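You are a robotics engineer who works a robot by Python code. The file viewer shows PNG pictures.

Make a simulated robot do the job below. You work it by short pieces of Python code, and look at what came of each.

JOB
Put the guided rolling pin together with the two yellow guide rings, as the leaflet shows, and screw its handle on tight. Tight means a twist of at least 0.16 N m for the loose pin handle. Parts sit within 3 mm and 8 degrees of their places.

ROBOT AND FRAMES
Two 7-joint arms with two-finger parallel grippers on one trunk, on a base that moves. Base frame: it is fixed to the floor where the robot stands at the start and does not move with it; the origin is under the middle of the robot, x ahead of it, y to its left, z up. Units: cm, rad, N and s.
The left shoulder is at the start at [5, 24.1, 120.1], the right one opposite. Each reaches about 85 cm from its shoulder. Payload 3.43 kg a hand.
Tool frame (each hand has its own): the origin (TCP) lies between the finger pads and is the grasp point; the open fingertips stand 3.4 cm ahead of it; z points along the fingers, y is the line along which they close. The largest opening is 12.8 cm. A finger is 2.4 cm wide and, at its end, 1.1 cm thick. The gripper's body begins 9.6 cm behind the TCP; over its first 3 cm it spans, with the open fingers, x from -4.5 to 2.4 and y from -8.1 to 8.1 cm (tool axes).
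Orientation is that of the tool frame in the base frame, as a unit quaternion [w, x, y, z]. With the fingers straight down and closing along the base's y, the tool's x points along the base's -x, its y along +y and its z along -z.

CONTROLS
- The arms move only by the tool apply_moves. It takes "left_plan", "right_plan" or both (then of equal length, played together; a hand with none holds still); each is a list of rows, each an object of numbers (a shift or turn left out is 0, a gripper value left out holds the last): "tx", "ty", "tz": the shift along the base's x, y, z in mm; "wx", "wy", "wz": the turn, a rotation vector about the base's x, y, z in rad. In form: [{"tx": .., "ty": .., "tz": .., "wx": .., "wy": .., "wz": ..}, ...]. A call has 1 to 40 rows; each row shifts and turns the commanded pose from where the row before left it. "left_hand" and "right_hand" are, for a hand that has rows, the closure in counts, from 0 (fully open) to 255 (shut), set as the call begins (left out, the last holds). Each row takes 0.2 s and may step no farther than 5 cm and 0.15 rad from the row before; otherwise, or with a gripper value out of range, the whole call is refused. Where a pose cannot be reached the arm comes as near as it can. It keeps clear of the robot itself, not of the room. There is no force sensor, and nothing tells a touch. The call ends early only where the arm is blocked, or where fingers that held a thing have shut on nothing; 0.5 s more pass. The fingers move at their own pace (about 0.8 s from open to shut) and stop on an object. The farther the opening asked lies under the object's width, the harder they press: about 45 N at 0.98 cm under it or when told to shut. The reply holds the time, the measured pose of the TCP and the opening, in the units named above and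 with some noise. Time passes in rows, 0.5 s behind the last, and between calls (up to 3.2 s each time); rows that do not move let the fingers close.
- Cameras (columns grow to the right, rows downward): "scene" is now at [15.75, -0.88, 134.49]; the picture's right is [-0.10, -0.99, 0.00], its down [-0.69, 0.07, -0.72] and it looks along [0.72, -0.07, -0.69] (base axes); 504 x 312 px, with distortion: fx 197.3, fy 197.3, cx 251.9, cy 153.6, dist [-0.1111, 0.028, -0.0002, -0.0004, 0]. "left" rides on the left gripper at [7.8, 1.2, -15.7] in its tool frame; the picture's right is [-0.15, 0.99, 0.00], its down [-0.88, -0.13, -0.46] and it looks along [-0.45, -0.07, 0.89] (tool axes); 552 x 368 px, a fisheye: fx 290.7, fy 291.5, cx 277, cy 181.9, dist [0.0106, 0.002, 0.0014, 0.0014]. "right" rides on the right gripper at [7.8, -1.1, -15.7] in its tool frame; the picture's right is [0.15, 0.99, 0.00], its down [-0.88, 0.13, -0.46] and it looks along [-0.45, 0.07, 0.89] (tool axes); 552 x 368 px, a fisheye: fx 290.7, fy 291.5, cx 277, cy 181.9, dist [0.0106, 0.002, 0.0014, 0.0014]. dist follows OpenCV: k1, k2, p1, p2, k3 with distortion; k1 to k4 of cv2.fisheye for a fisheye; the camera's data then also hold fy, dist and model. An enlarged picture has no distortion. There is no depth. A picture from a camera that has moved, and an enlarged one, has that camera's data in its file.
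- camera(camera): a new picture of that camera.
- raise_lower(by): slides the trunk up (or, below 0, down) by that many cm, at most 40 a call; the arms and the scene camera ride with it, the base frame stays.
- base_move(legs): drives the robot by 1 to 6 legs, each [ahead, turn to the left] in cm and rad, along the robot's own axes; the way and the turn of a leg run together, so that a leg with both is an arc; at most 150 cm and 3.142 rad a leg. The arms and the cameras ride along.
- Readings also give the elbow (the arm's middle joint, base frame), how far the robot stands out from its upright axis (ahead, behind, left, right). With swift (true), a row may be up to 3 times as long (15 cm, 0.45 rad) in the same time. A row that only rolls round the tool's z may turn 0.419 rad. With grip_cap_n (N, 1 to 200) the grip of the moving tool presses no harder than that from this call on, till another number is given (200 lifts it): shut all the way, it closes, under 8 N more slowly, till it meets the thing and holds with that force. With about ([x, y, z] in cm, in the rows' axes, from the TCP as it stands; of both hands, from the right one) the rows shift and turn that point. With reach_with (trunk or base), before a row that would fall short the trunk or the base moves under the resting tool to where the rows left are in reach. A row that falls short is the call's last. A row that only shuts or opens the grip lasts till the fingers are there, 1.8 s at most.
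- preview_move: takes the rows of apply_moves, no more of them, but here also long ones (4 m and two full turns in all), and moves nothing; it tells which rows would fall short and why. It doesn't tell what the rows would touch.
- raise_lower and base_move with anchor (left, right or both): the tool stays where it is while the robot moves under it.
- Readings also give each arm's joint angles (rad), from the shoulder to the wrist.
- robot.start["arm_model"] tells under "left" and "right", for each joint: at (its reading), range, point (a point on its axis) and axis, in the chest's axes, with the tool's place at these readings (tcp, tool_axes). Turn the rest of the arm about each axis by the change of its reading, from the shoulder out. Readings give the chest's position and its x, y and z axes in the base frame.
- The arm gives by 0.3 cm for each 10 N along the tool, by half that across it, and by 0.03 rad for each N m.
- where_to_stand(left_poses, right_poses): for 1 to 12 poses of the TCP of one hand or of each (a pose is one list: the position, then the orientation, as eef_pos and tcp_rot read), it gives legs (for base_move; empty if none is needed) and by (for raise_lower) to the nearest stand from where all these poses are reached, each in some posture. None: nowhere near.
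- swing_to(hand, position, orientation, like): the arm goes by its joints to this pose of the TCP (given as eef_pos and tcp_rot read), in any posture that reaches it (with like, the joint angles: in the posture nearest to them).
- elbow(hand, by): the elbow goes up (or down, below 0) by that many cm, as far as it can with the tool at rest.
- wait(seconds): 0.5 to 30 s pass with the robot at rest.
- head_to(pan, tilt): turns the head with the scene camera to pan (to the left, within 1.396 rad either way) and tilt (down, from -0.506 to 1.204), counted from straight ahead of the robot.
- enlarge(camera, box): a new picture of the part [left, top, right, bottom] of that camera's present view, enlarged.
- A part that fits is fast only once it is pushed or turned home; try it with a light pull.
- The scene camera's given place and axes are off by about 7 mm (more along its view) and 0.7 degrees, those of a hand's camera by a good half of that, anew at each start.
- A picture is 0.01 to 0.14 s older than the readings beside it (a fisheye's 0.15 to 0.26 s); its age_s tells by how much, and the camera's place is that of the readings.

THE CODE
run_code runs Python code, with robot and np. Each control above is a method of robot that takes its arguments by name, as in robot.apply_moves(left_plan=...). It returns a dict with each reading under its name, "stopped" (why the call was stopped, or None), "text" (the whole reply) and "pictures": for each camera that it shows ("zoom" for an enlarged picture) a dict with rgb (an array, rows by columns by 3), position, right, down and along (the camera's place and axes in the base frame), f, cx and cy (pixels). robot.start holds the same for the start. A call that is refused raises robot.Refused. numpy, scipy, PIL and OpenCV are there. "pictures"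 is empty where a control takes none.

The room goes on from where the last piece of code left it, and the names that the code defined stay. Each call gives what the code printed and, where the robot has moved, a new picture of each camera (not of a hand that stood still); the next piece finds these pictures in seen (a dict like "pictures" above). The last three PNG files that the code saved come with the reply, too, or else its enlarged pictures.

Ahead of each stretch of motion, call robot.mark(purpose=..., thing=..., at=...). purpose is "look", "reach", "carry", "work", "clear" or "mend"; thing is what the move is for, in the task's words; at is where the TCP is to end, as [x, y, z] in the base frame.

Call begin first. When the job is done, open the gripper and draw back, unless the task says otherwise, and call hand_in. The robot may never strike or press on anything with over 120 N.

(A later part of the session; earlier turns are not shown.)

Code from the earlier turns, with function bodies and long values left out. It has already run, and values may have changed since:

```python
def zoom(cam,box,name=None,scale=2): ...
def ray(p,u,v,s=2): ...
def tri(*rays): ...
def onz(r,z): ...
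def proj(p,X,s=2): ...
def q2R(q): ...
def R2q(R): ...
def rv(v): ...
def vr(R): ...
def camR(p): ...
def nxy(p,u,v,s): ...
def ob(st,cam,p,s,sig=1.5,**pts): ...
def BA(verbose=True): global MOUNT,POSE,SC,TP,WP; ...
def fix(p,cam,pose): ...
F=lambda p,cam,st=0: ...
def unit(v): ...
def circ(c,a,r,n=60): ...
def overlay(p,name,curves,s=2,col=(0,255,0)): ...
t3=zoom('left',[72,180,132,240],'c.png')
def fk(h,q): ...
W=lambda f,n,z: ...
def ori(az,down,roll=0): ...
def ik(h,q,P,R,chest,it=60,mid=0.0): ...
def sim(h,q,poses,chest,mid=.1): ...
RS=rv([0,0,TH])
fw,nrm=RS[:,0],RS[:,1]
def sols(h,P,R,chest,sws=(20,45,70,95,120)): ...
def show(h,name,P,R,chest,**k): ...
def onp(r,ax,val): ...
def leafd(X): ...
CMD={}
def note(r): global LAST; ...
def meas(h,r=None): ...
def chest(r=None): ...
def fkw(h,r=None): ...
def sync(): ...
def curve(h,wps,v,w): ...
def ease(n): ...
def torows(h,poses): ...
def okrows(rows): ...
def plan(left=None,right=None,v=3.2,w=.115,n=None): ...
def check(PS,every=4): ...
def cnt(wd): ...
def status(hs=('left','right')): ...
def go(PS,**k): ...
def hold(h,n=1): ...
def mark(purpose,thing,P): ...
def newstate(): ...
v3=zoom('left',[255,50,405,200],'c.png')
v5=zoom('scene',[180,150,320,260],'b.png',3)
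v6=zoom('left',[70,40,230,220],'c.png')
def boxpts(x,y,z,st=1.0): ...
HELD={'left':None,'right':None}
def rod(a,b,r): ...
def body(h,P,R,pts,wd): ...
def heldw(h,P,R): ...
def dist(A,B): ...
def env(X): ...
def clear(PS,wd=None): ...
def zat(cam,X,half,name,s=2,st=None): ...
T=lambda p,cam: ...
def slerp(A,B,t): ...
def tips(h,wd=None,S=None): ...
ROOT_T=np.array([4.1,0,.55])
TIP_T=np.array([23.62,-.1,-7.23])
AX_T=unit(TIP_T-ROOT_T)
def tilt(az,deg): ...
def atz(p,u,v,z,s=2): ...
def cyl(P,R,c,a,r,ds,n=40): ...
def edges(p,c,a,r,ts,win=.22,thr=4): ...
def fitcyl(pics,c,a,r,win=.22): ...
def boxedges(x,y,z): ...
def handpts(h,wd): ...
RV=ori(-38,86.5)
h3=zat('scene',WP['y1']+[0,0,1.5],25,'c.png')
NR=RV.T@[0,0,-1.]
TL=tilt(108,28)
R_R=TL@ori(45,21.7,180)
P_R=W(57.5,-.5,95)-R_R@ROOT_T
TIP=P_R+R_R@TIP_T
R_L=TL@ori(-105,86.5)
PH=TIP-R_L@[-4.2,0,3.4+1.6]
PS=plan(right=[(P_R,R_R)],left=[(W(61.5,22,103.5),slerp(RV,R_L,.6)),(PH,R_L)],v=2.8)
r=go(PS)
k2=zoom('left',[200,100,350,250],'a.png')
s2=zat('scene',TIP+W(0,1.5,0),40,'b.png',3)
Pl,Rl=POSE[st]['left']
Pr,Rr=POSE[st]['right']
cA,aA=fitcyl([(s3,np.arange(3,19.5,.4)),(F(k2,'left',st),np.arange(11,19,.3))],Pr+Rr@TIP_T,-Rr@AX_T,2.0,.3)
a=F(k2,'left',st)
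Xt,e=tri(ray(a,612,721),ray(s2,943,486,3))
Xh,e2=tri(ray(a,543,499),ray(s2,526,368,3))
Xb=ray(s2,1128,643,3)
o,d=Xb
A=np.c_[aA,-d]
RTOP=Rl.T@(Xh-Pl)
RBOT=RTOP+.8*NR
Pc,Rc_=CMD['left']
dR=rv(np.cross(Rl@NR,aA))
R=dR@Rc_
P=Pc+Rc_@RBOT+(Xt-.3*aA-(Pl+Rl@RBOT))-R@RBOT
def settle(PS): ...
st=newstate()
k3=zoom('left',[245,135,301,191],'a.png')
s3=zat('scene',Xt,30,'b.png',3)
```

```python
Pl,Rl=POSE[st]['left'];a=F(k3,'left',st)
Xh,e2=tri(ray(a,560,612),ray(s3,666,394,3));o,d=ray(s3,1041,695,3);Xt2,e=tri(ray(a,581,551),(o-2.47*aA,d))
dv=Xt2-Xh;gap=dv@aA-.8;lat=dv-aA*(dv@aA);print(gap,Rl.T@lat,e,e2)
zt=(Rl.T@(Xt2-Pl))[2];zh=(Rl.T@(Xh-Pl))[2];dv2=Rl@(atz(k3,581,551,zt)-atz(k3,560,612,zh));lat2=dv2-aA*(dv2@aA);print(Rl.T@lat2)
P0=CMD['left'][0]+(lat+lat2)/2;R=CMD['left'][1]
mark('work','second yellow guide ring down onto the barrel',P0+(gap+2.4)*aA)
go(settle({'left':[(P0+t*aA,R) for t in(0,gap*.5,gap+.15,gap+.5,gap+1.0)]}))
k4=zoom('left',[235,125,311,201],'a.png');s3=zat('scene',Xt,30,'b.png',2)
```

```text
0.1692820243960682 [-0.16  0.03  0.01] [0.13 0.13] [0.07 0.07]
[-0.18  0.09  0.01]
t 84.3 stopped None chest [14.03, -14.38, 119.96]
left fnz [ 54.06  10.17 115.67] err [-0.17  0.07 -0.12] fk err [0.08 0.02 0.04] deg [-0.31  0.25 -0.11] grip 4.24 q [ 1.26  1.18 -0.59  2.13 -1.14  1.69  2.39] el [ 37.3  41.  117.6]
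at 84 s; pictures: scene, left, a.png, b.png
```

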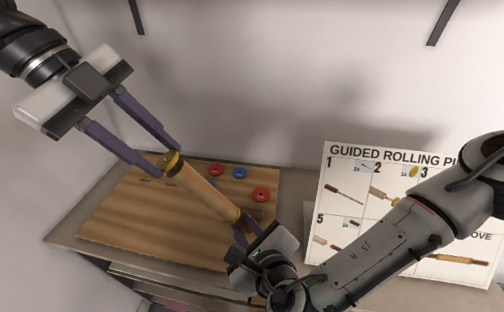

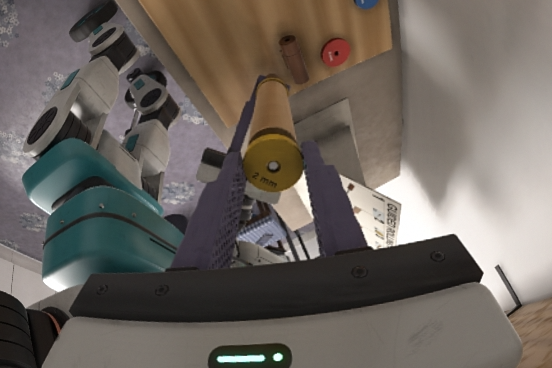

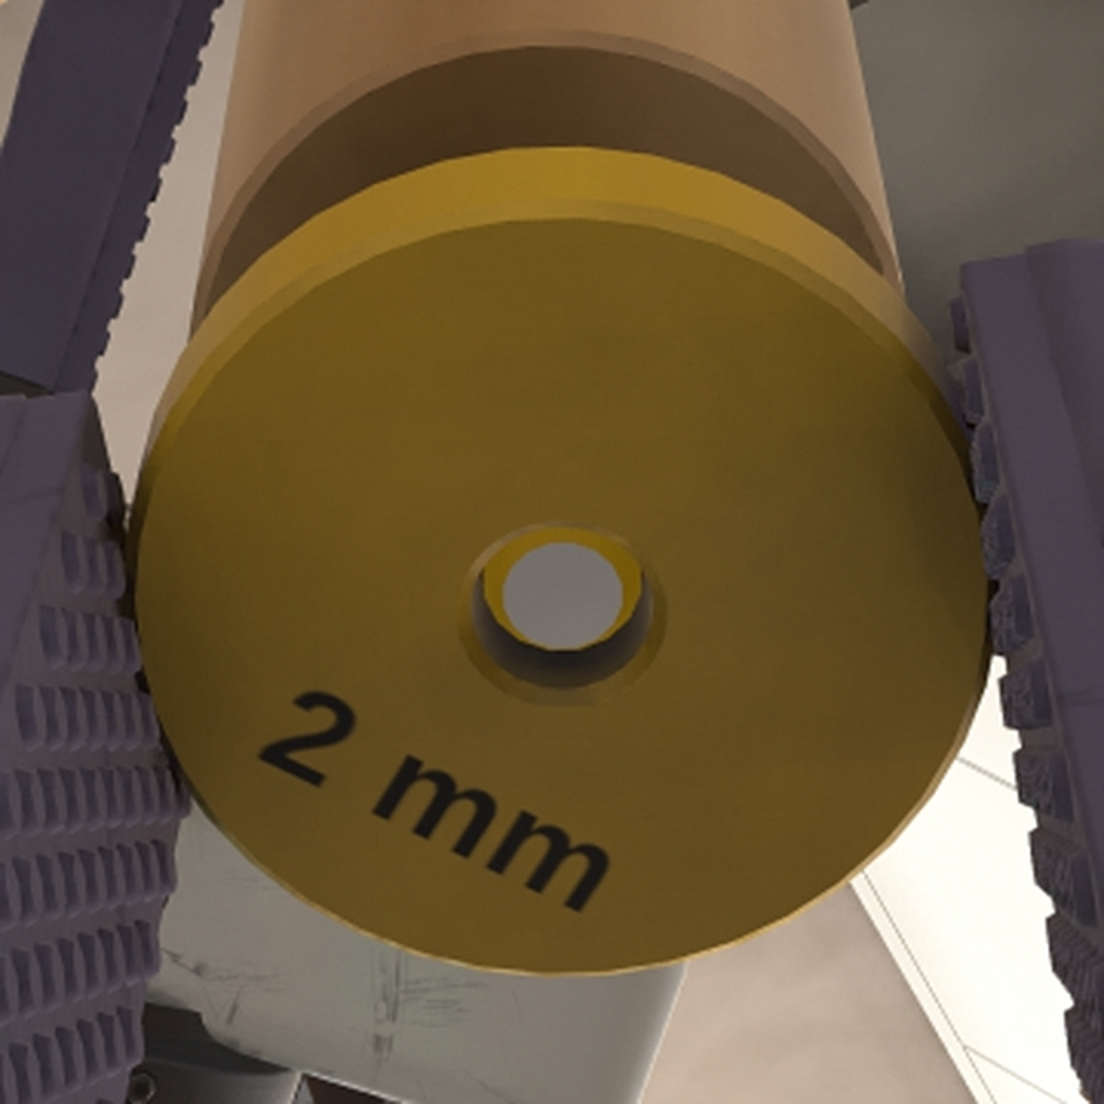

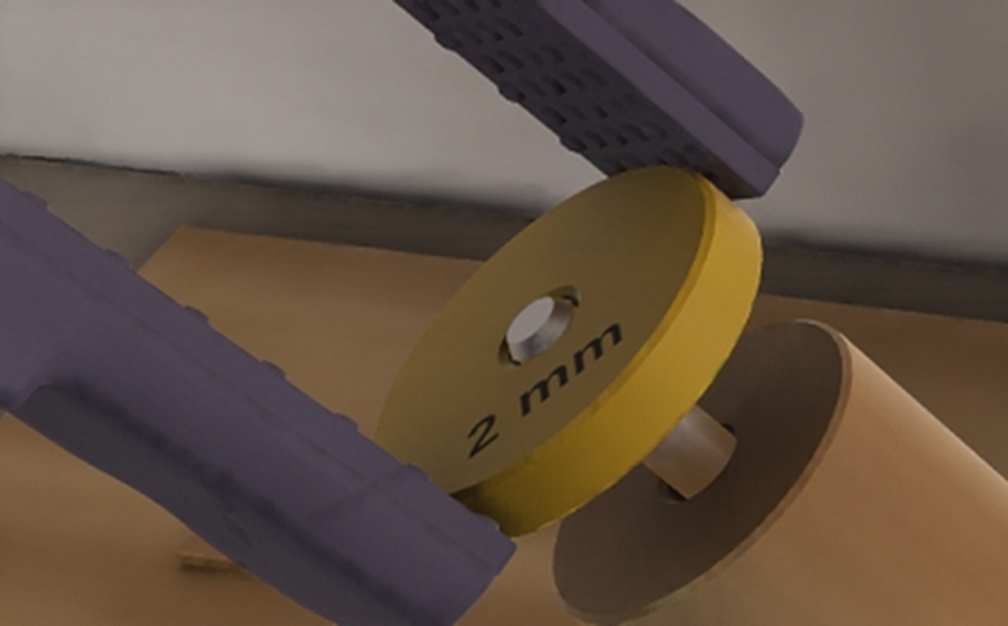

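```python
P1=P0+.05*R[:,0]
r=go({'left':[(P1+(gap+t)*aA,R) for t in(1.4,1.9,2.3,2.55)]});status(('right',))
mark('clear','second yellow guide ring',CMD['left'][0])
go(hold('left'),left_hand=cnt(6.6));HELD['left']=None
s3=zat('scene',Xt,30,'b.png',2)
print(RS.T@WP['lh'])
a=F(h3 if False else v3,'left',3)
cL,aL=fitcyl([(F(v3,'left',3),np.r_[np.arange(.3,3.5,.2),np.arange(7,8.2,.2)]),(F(v6,'left',4),np.arange(.3,8.2,.3)),(F(v5,'scene',4),np.arange(.3,8.2,.3)),(F(t3,'left',0),np.arange(.3,8.2,.3))],WP['lh'],-nrm,1.4,.3)
print(RS.T@cL,RS.T@aL)
```

```text
t 85.5 stopped None chest [14.03, -14.37, 119.96]
left fnz [ 54.55   9.56 114.41] err [0.07 0.08 0.02] fk err [0.13 0.03 0.03] deg [-0.28  0.22 -0.26] grip 4.24 q [ 1.23  1.17 -0.61  2.15 -1.17  1.66  2.39] el [ 37.2  40.9 117.4]
t 85.5 stopped None chest [14.03, -14.37, 119.96]
right fnz [56.61 -3.22 92.25] err [0.06 0.22 0.  ] fk err [ 0.14  0.03 -0.09] deg [ 0.26 -0.19 -0.22] grip 2.67 q [ 1.61  0.06 -2.2   2.18  0.15 -1.34 -1.61] el [ 51.7 -36.5 120.2]
t 86.2 stopped None chest [14.03, -14.37, 119.96]
left fnz [ 54.55   9.55 114.4 ] err [0.07 0.07 0.01] fk err [ 0.11 -0.01  0.02] deg [-0.24  0.27  0.26] grip 6.55 q [ 1.23  1.17 -0.61  2.15 -1.18  1.66  2.4 ] el [ 36.9  41.2 117.3]
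[63.79  1.66 86.72]
n [38, 53, 52, 52] dr -0.027 mad 0.013
[63.7   1.66 86.81] [-0. -1.  0.]
at 86 s; pictures: scene, left, b.png
```

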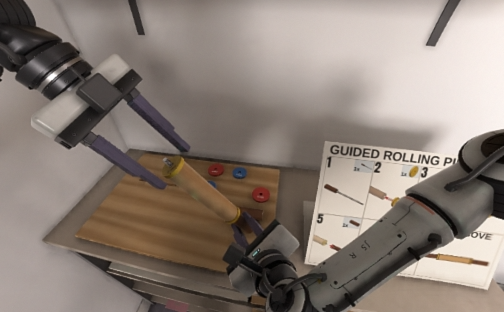

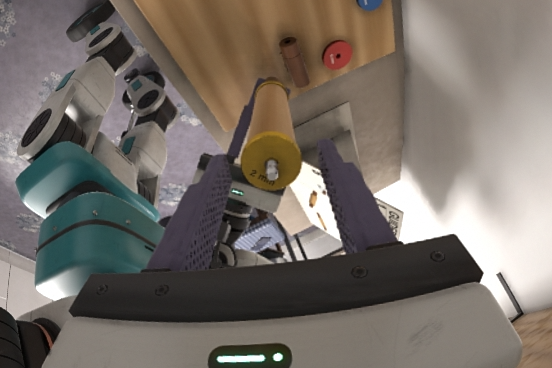

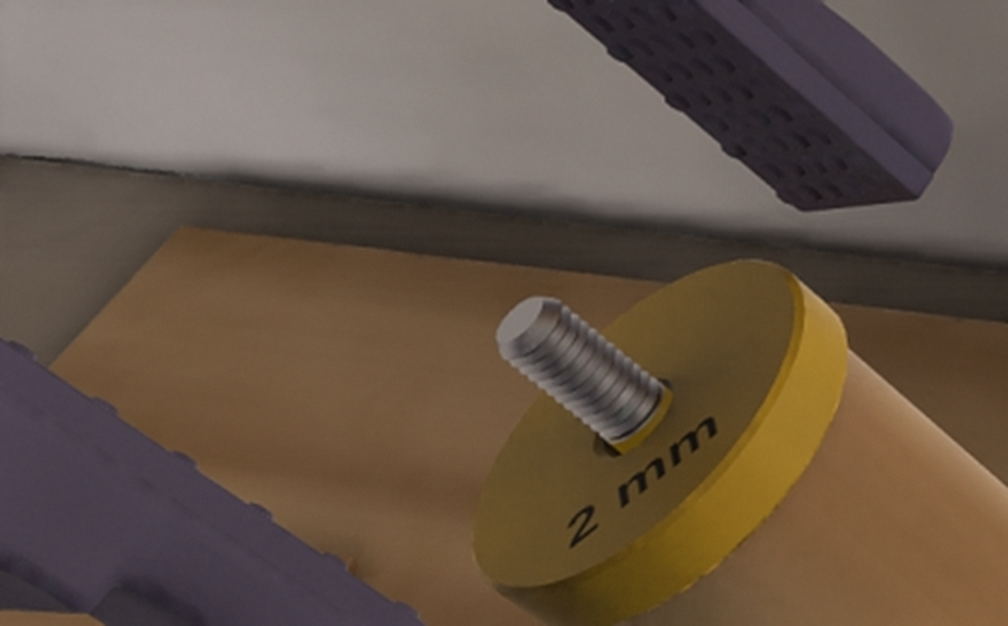

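```python
print('chock',RS.T@tri(ray(F(t3,'left',0),737,352),ray(F(v6,'left',4),664,520))[0],RS.T@tri(ray(F(t3,'left',0),737,352),ray(F(v3,'left',3),820,566))[0])
def upright(az):
    R=ori(az,21.7,180);return rv(np.cross(R@AX_T,[0,0,1]))@R
HELD['right']=np.vstack([rod(ROOT_T,TIP_T,.4),rod(ROOT_T,ROOT_T-AX_T*7.1,1.4),rod(ROOT_T+AX_T*2,ROOT_T+AX_T*18,2.2)])
R_R=upright(58);P_R=W(50.5,-2,95.2)-R_R@ROOT_T
RB=ori(-90,90);PB=W(63.72,-3.3,86.78+2.55)
Pl,Rl=CMD['left']
PS=plan(left=[(Pl-2.5*Rl[:,2]+1*Rl[:,0],Rl),(W(62,10,108),slerp(Rl,RB,.2)),(PB+W(0,1,5.5),RB)],right=[(P_R,R_R)],v=2.6)
check(PS,2);clear(PS)
for (P,R),(Pl,Rl) in list(zip(PS['right'],PS['left']))[:7]: print(Rl.T@(P+R@TIP_T-Pl))
```

```text
chock [62.44 -0.33 85.52] [62.53 -0.44 85.38]
every row is in reach
l 1 [ 1.25  1.21 -0.58  2.11 -1.13  1.7   2.35] e0.000 tcp [ 54.4  11.5 116. ] el [ 36.  42. 118.] wr [ 51.  23. 136.] cam [ 56.  26. 127.]
l 3 [ 1.23  1.14 -0.64  2.05 -1.23  1.7   2.32] e0.000 tcp [ 57.3  11.2 113.6] el [ 38.  41. 117.] wr [ 54.  22. 134.] cam [ 59.  26. 125.]
l 5 [ 1.19  1.03 -0.76  1.96 -1.42  1.68  2.3 ] e0.000 tcp [ 61.8  10.1 108.4] el [ 41.  39. 115.] wr [ 59.  20. 130.] cam [ 63.  24. 120.]
l 7 [ 1.18  0.93 -0.86  1.95 -1.56  1.69  2.39] e0.000 tcp [ 62.8   8.1 104.3] el [ 43.  37. 114.] wr [ 60.  16. 127.] cam [ 64.  21. 117.]
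l 9 [ 1.2   0.76 -0.99  1.9  -1.7   1.74  2.55] e0.000 tcp [ 63.4   4.4 100.2] el [ 46.  33. 112.] wr [ 62.   9. 123.] cam [ 65.  16. 114.]
l 11 [ 1.23  0.54 -1.13  1.77 -1.82  1.8   2.71] e0.000 tcp [63.7 -0.2 96.3] el [ 50.  27. 112.] wr [ 63.   1. 120.] cam [ 65.   9. 112.]
l 13 [ 1.24  0.45 -1.19  1.69 -1.85  1.83  2.76] e0.000 tcp [63.7 -2.3 94.8] el [ 51.  24. 111.] wr [ 64.  -2. 118.] cam [ 65.   6. 111.]
r 1 [ 1.61  0.08 -2.2   2.21  0.12 -1.32 -1.59] e0.000 tcp [56.1 -3.5 92.2] el [ 52. -37. 120.] wr [ 39. -15. 104.] cam [ 45.  -5. 106.]
r 3 [ 1.58  0.14 -2.22  2.24  0.02 -1.27 -1.54] e0.000 tcp [54.8 -3.5 92.1] el [ 52. -39. 119.] wr [ 39. -16. 104.] cam [ 44.  -6. 107.]
r 5 [ 1.56  0.2  -2.24  2.27 -0.09 -1.2  -1.49] e0.000 tcp [53.6 -3.6 92. ] el [ 52. -40. 118.] wr [ 39. -18. 103.] cam [ 44.  -8. 106.]
r 7 [ 1.52  0.26 -2.26  2.29 -0.21 -1.14 -1.43] e0.000 tcp [52.3 -3.6 91.9] el [ 51. -42. 117.] wr [ 38. -19. 103.] cam [ 43. -10. 106.]
r 9 [ 1.48  0.32 -2.28  2.3  -0.33 -1.07 -1.37] e0.000 tcp [51.1 -3.6 91.7] el [ 51. -44. 116.] wr [ 38. -21. 102.] cam [ 43. -11. 106.]
r 11 [ 1.44  0.37 -2.29  2.3  -0.46 -1.   -1.31] e0.000 tcp [49.9 -3.7 91.6] el [ 50. -46. 115.] wr [ 38. -22. 101.] cam [ 42. -13. 106.]
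r 13 [ 1.42  0.39 -2.29  2.3  -0.51 -0.97 -1.28] e0.000 tcp [49.4 -3.7 91.6] el [ 49. -46. 114.] wr [ 38. -22. 100.] cam [ 42. -13. 105.]
{'l_wall': (5.4, 1), 'l_shelf': (3.2, 4), 'l_table': (6.3, 13), 'r_leaf': (8.3, 13), 'r_table': (3.5, 2), 'rheld_table': (1.6, 13), 'arms': (5.7, 11), 'rheld_larm': (1.1, 0)}
[-0.67 -0.26  1.84]
[-1.96 -0.35  3.39]
[-3.37 -0.97  2.91]
[-5.69 -2.83  0.74]
[-8.07 -5.08 -2.26]
[-9.82 -6.71 -5.17]
[-10.65  -7.36  -7.61]
at 86 s; pictures: scene
```

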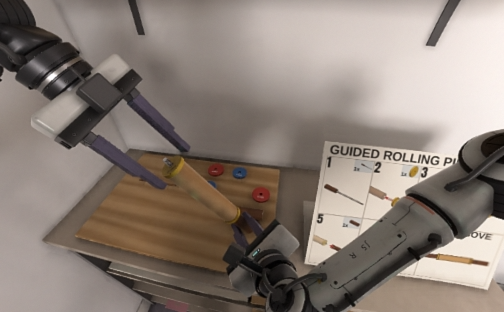

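```python
clear({h:PS[h][4:]+[(PB,RB) if h=='left' else PS[h][-1]] for h in PS})
mark('reach','loose pin handle',PB)
r=go(settle(PS))
if r['stopped']: sync()
st=newstate();print(st)
h1=zat('left',W(63.7,-2,86.8),100,'a.png')
overlay(h1,'a.png',[circ(cL-d*nrm,nrm,1.4) for d in(0,8.5)])
h2=zat('right',W(63.7,-4,86.5),60,'b.png')
overlay(h2,'b.png',[circ(cL-d*nrm,nrm,1.4) for d in(0,8.5)]+[tips('left')])
```

```text
{'l_wall': (7.4, 0), 'l_shelf': (3.2, 0), 'l_table': (0.8, 10), 'r_leaf': (8.3, 10), 'r_table': (3.6, 0), 'rheld_table': (1.6, 10), 'arms': (5.3, 10), 'rheld_larm': (3.6, 6)}
t 89.4 stopped None chest [13.81, -14.25, 120.05]
left fnz [63.71 -2.22 94.95] err [-0.01  0.08  0.12] fk err [-0.11  0.06  0.06] deg [0.14 0.18 0.04] grip 6.55 q [ 1.24  0.44 -1.19  1.68 -1.85  1.83  2.76] el [ 50.8  24.1 111.4]
right fnz [49.29 -3.73 91.51] err [-0.12 -0.02 -0.09] fk err [-0.07  0.06 -0.19] deg [ 0.09  0.03 -0.5 ] grip 2.67 q [ 1.37  0.42 -2.26  2.29 -0.5  -0.96 -1.33] el [ 48.6 -47.1 113.1]
19
at 89 s; pictures: scene, right, left, a.png, b.png
```

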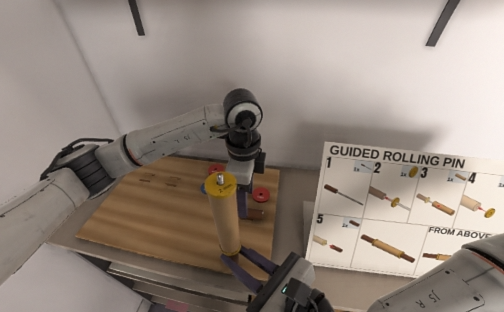

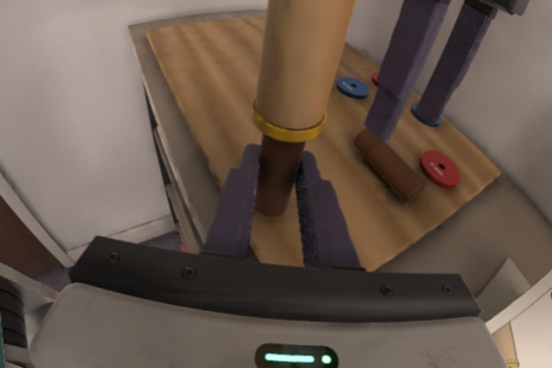

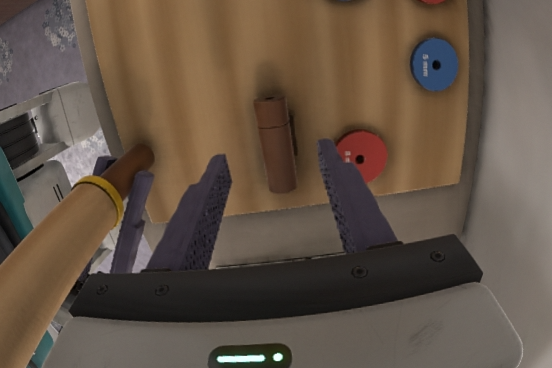

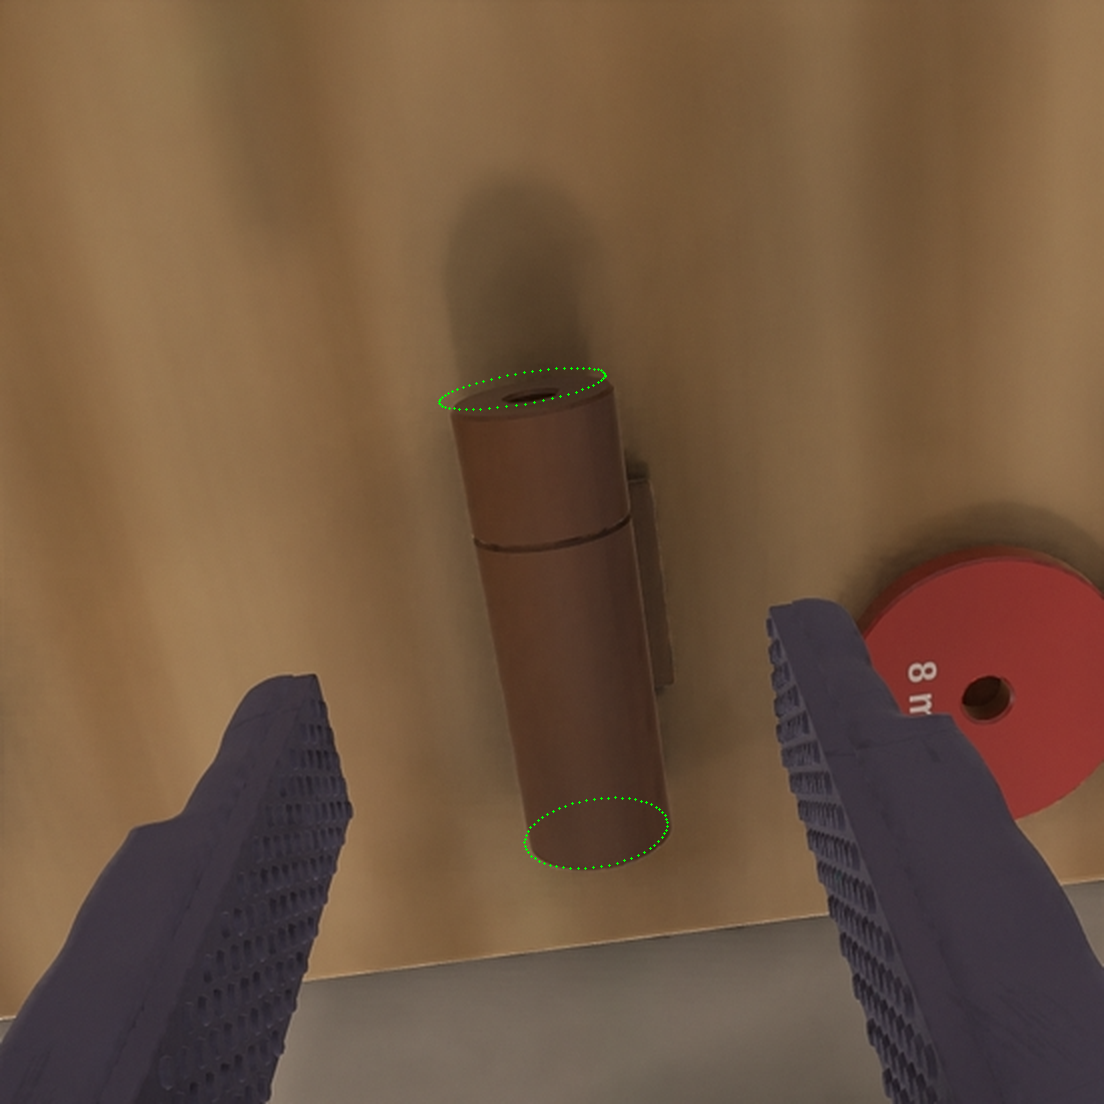

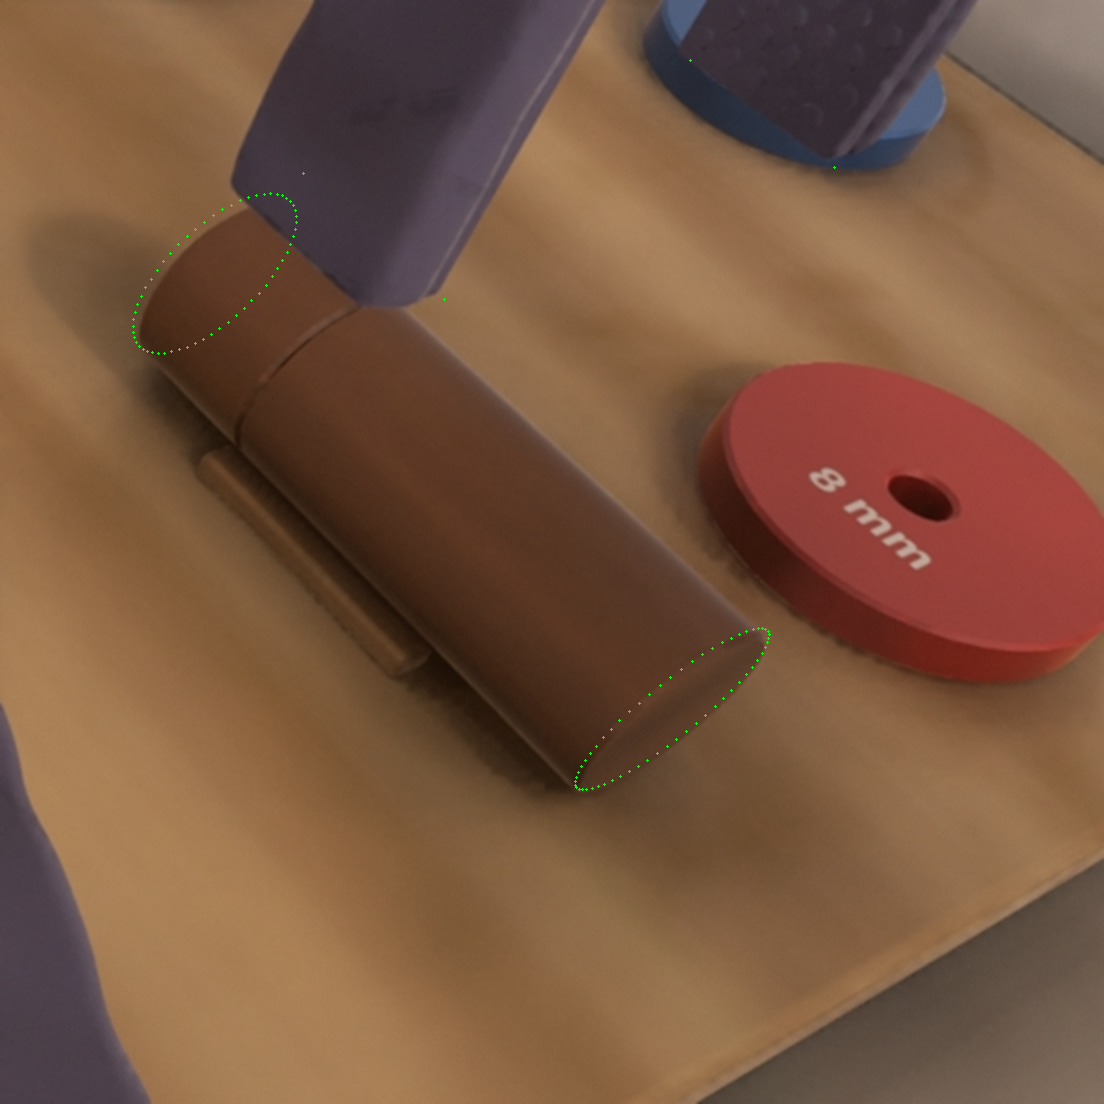

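```python
PB=W(63.8,-3.1,89.2)
go(plan(left=[(PB,RB)],v=1.6),left_hand=cnt(4.8))
go(hold('left'),left_hand=255,grip_cap_n=25)
b0=zoom('left',[200,40,350,220],'a.png')
HEND=np.array([4.6,0,2.5])
HELD['left']=rod(HEND-[1.2,0,0],HEND-[7.2,0,0],1.4)
SITE=W(57,-1,95)
R_R=upright(22);P_R=SITE-R_R@ROOT_T;TIP=P_R+R_R@TIP_T
R_L=ori(-70,0);PH=TIP+[0,0,1.2]-R_L@HEND
PS=plan(left=[(PB+W(.3,1,6),slerp(RB,R_L,.05)),(W(63,9,109),ori(-88,45)),(PH+W(1,6,.2),ori(-77,5)),(PH,R_L)],right=[(CMD['right'][0]+W(.7,0,0),upright(44)),(P_R,R_R)],v=2.8)
check(PS,3);clear(PS)
for (P,R),(Pr,Rr) in list(zip(PS['left'],PS['right']))[-8:]: print(RS.T@(P+R@HEND-Pr-Rr@TIP_T))
ch=chest()
for a in(20,55,90): show('right',a,SITE-upright(a)@ROOT_T,upright(a),ch,sws=(70,95))
for a in(-70,-100,-135): show('left',a,TIP-ori(a,0)@HEND,ori(a,0),ch,sws=(45,70,95))
```

```text
t 91.3 stopped None chest [13.82, -14.24, 120.05]
left fnz [63.7  -3.15 89.28] err [-0.1  -0.05  0.08] fk err [-0.14  0.08  0.09] deg [-0.27  0.21  0.11] grip 4.74 q [ 1.15  0.43 -1.24  1.64 -1.94  1.73  2.73] el [ 50.5  23.5 108.8]
t 92.7 stopped None chest [13.83, -14.23, 120.05]
left fnz [63.74 -3.16 89.33] err [-0.06 -0.06  0.13] fk err [-0.09  0.04  0.13] deg [0.   0.   0.11] grip 2.63 q [ 1.15  0.43 -1.25  1.64 -1.94  1.73  2.74] el [ 50.4  23.4 109. ]
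right hand would fall short: row 10, 11, 12, 13, 14 (row 10: the arm would meet the robot's body; short by 0.3 cm and 0.035 rad; another posture of the arm reaches the last pose; with reach_with the robot looks for a place from which the rows are in reach)
l 2 [ 1.21  0.47 -1.17  1.69 -1.86  1.77  2.74] e0.000 tcp [64.1 -2.4 94.2] el [ 50.  25. 111.] wr [ 64.  -1. 118.] cam [ 65.   7. 110.]
l 5 [ 1.17  0.74 -0.92  1.81 -1.61  1.7   2.62] e0.000 tcp [ 63.9   2.9 101.4] el [ 46.  32. 112.] wr [ 64.  11. 124.] cam [ 65.  16. 114.]
l 8 [ 1.01  1.01 -0.63  1.78 -1.23  1.56  2.36] e0.000 tcp [ 63.1   8.8 108. ] el [ 40.  39. 112.] wr [ 63.  25. 126.] cam [ 64.  26. 114.]
l 11 [ 0.81  1.15 -0.4   1.85 -0.89  1.34  2.3 ] e0.000 tcp [ 60.9   8.7 115.8] el [ 35.  41. 112.] wr [ 59.  30. 126.] cam [ 61.  27. 116.]
l 14 [ 0.26  1.34  0.04  2.07 -0.52  0.94  2.15] e0.000 tcp [ 57.5   7.6 121.8] el [ 28.  44. 114.] wr [ 53.  31. 125.] cam [ 56.  25. 116.]
l 17 [ 0.11  1.35  0.07  2.34 -0.59  0.51  2.19] e0.000 tcp [ 56.2   2.1 121.9] el [ 27.  44. 114.] wr [ 48.  24. 122.] cam [ 52.  18. 114.]
l 18 [ 0.15  1.37  0.01  2.36 -0.6   0.46  2.19] e0.000 tcp [ 56.1   1.3 121.8] el [ 27.  44. 114.] wr [ 48.  24. 122.] cam [ 52.  17. 114.]
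r 2 [ 1.35  0.4  -2.24  2.31 -0.47 -1.04 -1.34] e0.000 tcp [49.5 -3.7 91.6] el [ 49. -46. 112.] wr [ 37. -22. 100.] cam [ 42. -13. 105.]
r 5 [ 1.29  0.34 -2.21  2.31 -0.42 -1.21 -1.37] e0.000 tcp [49.8 -3.7 91.6] el [ 49. -45. 111.] wr [ 35. -20. 100.] cam [ 41. -12. 105.]
r 8 [ 1.23  0.28 -2.16  2.29 -0.38 -1.37 -1.38] e0.000 tcp [50.4 -3.7 91.6] el [ 49. -43. 109.] wr [ 34. -18. 100.] cam [ 41. -10. 105.]
r 11 [ 1.17  0.22 -2.11  2.24 -0.33 -1.49 -1.39] e0.000 tcp [51.6 -3.3 91.5] el [ 49. -41. 107.] wr [ 34. -16. 100.] cam [ 41.  -9. 105.]
r 14 [ 1.13  0.15 -2.05  2.16 -0.28 -1.59 -1.39] e0.000 tcp [53.3 -2.5 91.5] el [ 48. -38. 106.] wr [ 34. -13. 100.] cam [ 42.  -7. 105.]
r 17 [ 1.1   0.09 -1.99  2.08 -0.24 -1.64 -1.39] e0.000 tcp [55.  -1.8 91.4] el [ 48. -37. 105.] wr [ 35. -10. 100.] cam [ 44.  -5. 105.]
r 18 [ 1.1   0.08 -1.99  2.07 -0.24 -1.65 -1.39] e0.000 tcp [55.1 -1.7 91.4] el [ 48. -36. 105.] wr [ 35. -10. 100.] cam [ 44.  -5. 105.]
{'l_wall': (3.2, 18), 'l_shelf': (5.8, 10), 'l_table': (1.4, 0), 'lheld_table': (0.9, 0), 'r_leaf': (8.4, 0), 'r_table': (3.9, 16), 'rheld_table': (1.4, 18), 'arms': (7.3, 0), 'rheld_larm': (4.2, 0), 'held_held': (0.6, 18)}
[ 7.67 10.68 -5.59]
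[ 5.96  9.58 -2.83]
[ 4.27  8.45 -0.55]
[2.78 7.34 0.87]
[1.62 5.9  1.2 ]
[0.71 2.94 1.27]
[0.19 0.79 1.23]
[0.  0.  1.2]
right 20 d=35.0
    70 [ 1.01  0.13 -1.91  2.08  2.84  1.65  1.66] [-0.3  -1.65 -1.48] [ 47. -39. 103.]
    95 [ 1.34 -0.04 -2.15  2.08  3.1   1.71  2.03] [-0.04 -1.71 -1.11] [ 51. -34. 112.]
right 55 d=33.0
    70 [ 0.87  0.61 -1.62  2.15  3.    0.65  1.12] [-0.14 -0.65 -2.03] [ 40. -52. 103.]
    95 [ 1.31  0.51 -2.06  2.15  2.76  0.75  1.7 ] [-0.38 -0.75 -1.44] [ 47. -50. 113.]
right 90 d=42.3
    70 [ 0.87  0.6  -1.33  1.77 -1.22  0.57 -1.05] [ 1.93 -0.57  2.09] [ 40. -52. 103.]
    95 [ 1.28  0.59 -1.84  1.77 -0.45  0.32 -1.58] [ 2.69 -0.32  1.56] [ 45. -52. 112.]
left -70 d=26.9
    45 [ 0.12  0.86  0.22  2.38 -1.18  0.87  2.62] [ 1.96 -0.87 -0.52] [ 27.  37. 100.]
    70 [-0.05  1.25  0.21  2.38 -0.73  0.54  2.26] [ 2.41 -0.54 -0.88] [ 25.  43. 111.]
    95 [ 0.48  1.67 -0.49  2.38  0.21  0.42  1.39] [-2.93 -0.42 -1.75] [ 24.  45. 123.]
left -100 d=40.1
    45 [ 0.61  0.82 -0.21  1.87 -0.71  1.31  2.21] [ 2.43 -1.31 -0.93] [ 37.  36. 103.]
    70 [ 0.89  1.14 -0.71  1.87 -0.34  1.14  1.89] [ 2.8  -1.14 -1.25] [ 35.  41. 112.]
    95 [ 1.82  1.25 -1.85  1.87  0.1   1.09  1.5 ] [-3.05 -1.09 -1.64] [ 35.  42. 122.]
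left -135 d=52.6
    45 [ 1.08  0.53 -0.62  1.26 -0.51  1.91  2.04] [ 2.64 -1.91 -1.1 ] [ 48.  28. 108.]
    70 [ 1.32  0.7  -1.11  1.26 -0.22  1.82  1.79] [ 2.92 -1.82 -1.35] [ 48.  32. 114.]
    95 [ 1.65  0.74 -1.69  1.26  0.07  1.8   1.53] [-3.07 -1.8  -1.61] [ 47.  33. 122.]
at 93 s; pictures: scene, left, a.png
```

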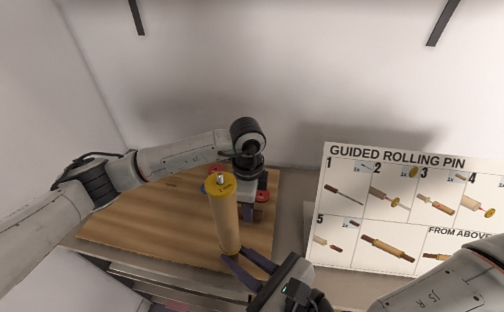

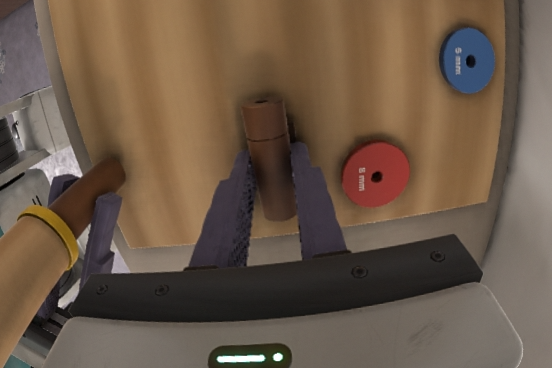

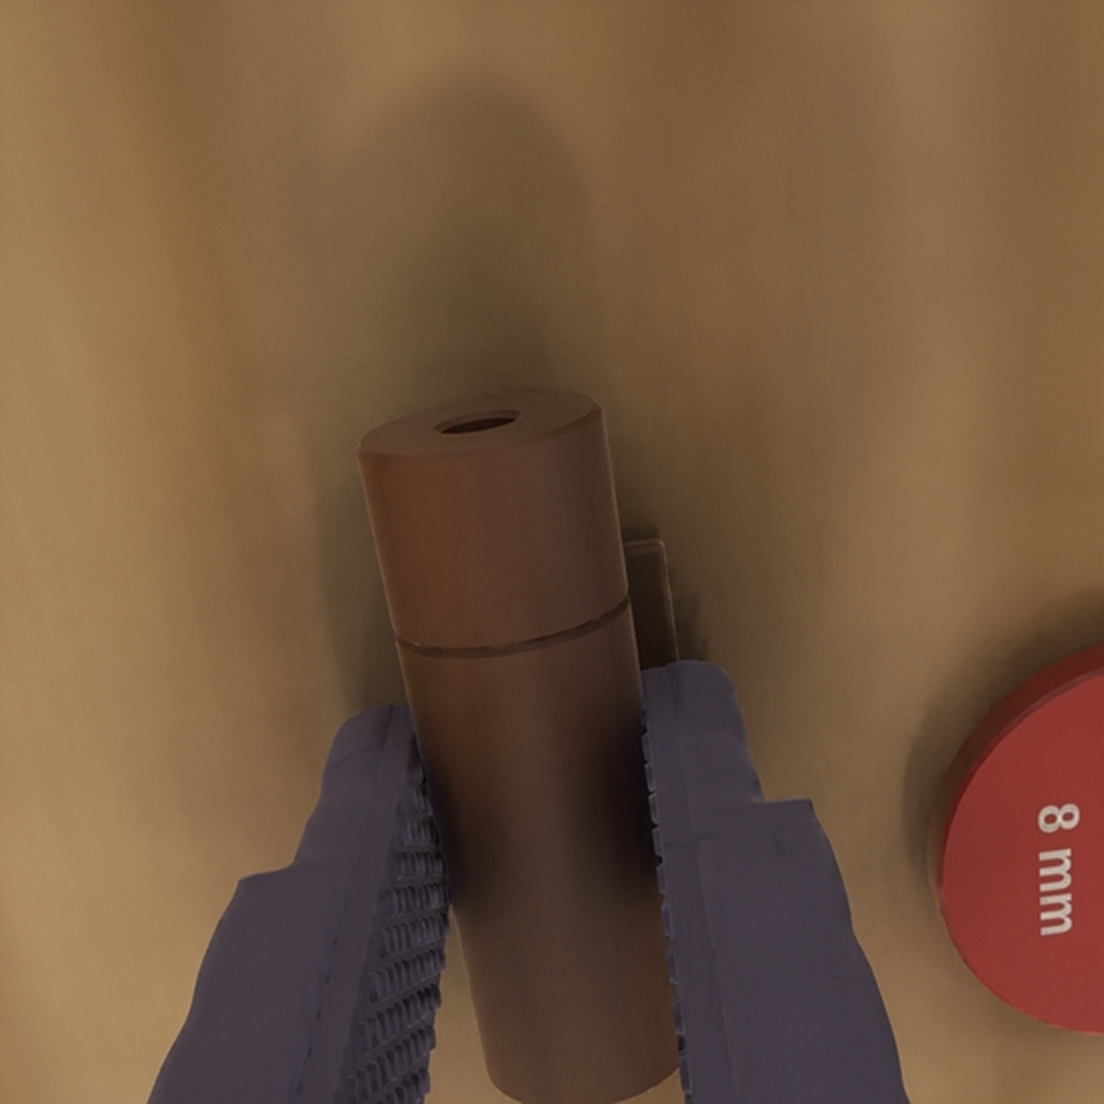

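```python
SITE=W(58,-1,95)
R_R=upright(28);P_R=SITE-R_R@ROOT_T;TIP=P_R+R_R@TIP_T
R_L=ori(-72,0);PH=TIP+[0,0,1.2]-R_L@HEND
PS=plan(left=[(PB+W(.5,1,6),slerp(RB,R_L,.05)),(W(64,9,109),ori(-88,45)),(PH+W(1.5,6,.2),ori(-79,5)),(PH,R_L)],right=[(CMD['right'][0]+W(3,.5,0),upright(50)),(P_R,R_R)],v=2.8)
check(PS,6);clear(PS)
for (P,R),(Pr,Rr) in list(zip(PS['left'],PS['right']))[-6:]: print(RS.T@(P+R@HEND-Pr-Rr@TIP_T))
def reach(PS): return robot.preview_move(**{h+'_plan':torows(h,PS[h]) for h in PS})['text'].startswith('every row')
if reach(PS):
    mark('carry','loose pin handle to the threaded tip',PH)
    r=go(settle(settle(PS)))
    if r['stopped']: sync()
    st=newstate();print(st)
    b1=zoom('left',[185,10,365,190],'a.png');s1=zat('scene',TIP+[0,0,2],65,'b.png',3)
    Pl,Rl=POSE[st]['left'];Pr,Rr=POSE[st]['right'];bl=F(b1,'left',st)
    s2=zat('scene',TIP-[0,0,10],62,None)
    cA,aA=fitcyl([(s2,np.arange(3,19,.4)),(bl,np.arange(2.7,5,.1))],Pr+Rr@TIP_T,-Rr@AX_T,2.0,.3)
    cB,aB=fitcyl([(s1,-np.arange(.3,8.2,.2)),(bl,-np.arange(.3,3.3,.15))],Pl+Rl@HEND,Rl[:,0],1.4)
    print(Rl.T@(cA-Pl),np.degrees(Rl.T@aA)[1:]);print(Rl.T@(cB-Pl),np.degrees(Rl.T@aB)[1:]);print('kin axis',np.degrees(Rl.T@(-Rr@AX_T))[1:])
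```

```text
every row is in reach
l 5 [ 1.18  0.73 -0.92  1.8  -1.62  1.71  2.61] e0.000 tcp [ 64.2   2.8 101.4] el [ 47.  32. 112.] wr [ 64.  10. 124.] cam [ 65.  16. 114.]
l 11 [ 0.86  1.09 -0.42  1.78 -0.92  1.39  2.3 ] e0.000 tcp [ 62.4   8.7 115.8] el [ 37.  40. 112.] wr [ 61.  30. 126.] cam [ 63.  27. 116.]
l 17 [ 0.28  1.26 -0.06  2.27 -0.69  0.61  2.27] e0.000 tcp [ 57.4   2.1 121.9] el [ 29.  43. 111.] wr [ 50.  25. 122.] cam [ 54.  18. 114.]
l 18 [ 0.3   1.26 -0.1   2.29 -0.72  0.56  2.29] e0.000 tcp [ 57.2   1.4 121.8] el [ 29.  43. 111.] wr [ 50.  24. 122.] cam [ 54.  17. 114.]
r 5 [ 1.35  0.36 -2.19  2.24 -0.39 -1.08 -1.33] e0.000 tcp [52.6 -3.2 91.6] el [ 49. -45. 112.] wr [ 38. -20. 100.] cam [ 44. -11. 105.]
r 11 [ 1.28  0.25 -2.11  2.18 -0.29 -1.29 -1.34] e0.000 tcp [55.1 -2.5 91.5] el [ 50. -42. 110.] wr [ 38. -16. 100.] cam [ 45.  -9. 105.]
r 17 [ 1.21  0.15 -2.05  2.1  -0.22 -1.49 -1.35] e0.000 tcp [56.2 -2.  91.4] el [ 49. -39. 108.] wr [ 37. -12. 100.] cam [ 45.  -6. 105.]
r 18 [ 1.2   0.14 -2.05  2.1  -0.22 -1.5  -1.35] e0.000 tcp [56.2 -1.9 91.4] el [ 49. -38. 108.] wr [ 37. -12. 100.] cam [ 45.  -6. 105.]
{'l_wall': (4.1, 18), 'l_shelf': (5.4, 10), 'l_table': (1.4, 0), 'lheld_table': (0.9, 0), 'r_leaf': (7.5, 5), 'r_table': (3.9, 16), 'rheld_table': (1.4, 18), 'arms': (6.6, 3), 'lheld_rarm': (7.8, 3), 'rheld_larm': (2.4, 4), 'held_held': (0.6, 18)}
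[ 2.99  7.79 -0.48]
[1.85 6.84 0.91]
[1.03 5.53 1.21]
[0.44 2.75 1.27]
[0.11 0.73 1.23]
[-0.  -0.   1.2]
t 97.0 stopped None chest [13.83, -14.23, 120.04]
left fnz [ 57.25   1.57 121.9 ] err [0.03 0.2  0.09] fk err [-0.04  0.19  0.08] deg [-0.06  0.22 -0.16] grip 2.63 q [ 0.29  1.25 -0.07  2.29 -0.73  0.58  2.3 ] el [ 29.1  42.6 111.2]
right fnz [56.15 -1.85 91.25] err [-0.05  0.09 -0.15] fk err [-0.03  0.17 -0.14] deg [-0.01  0.06 -0.58] grip 2.67 q [ 1.19  0.13 -2.04  2.09 -0.22 -1.51 -1.35] el [ 49.2 -38.2 107.7]
20
n [80, 39] dr 0.003 mad 0.012
n [56, 40] dr -0.014 mad 0.006
[6.02 0.2  2.59] [ 0.14 -0.36]
[4.6  0.01 2.47] [ 0.19 -0.19]
kin axis [0.18 0.07]
at 97 s; pictures: scene, right, left, a.png, b.png
```

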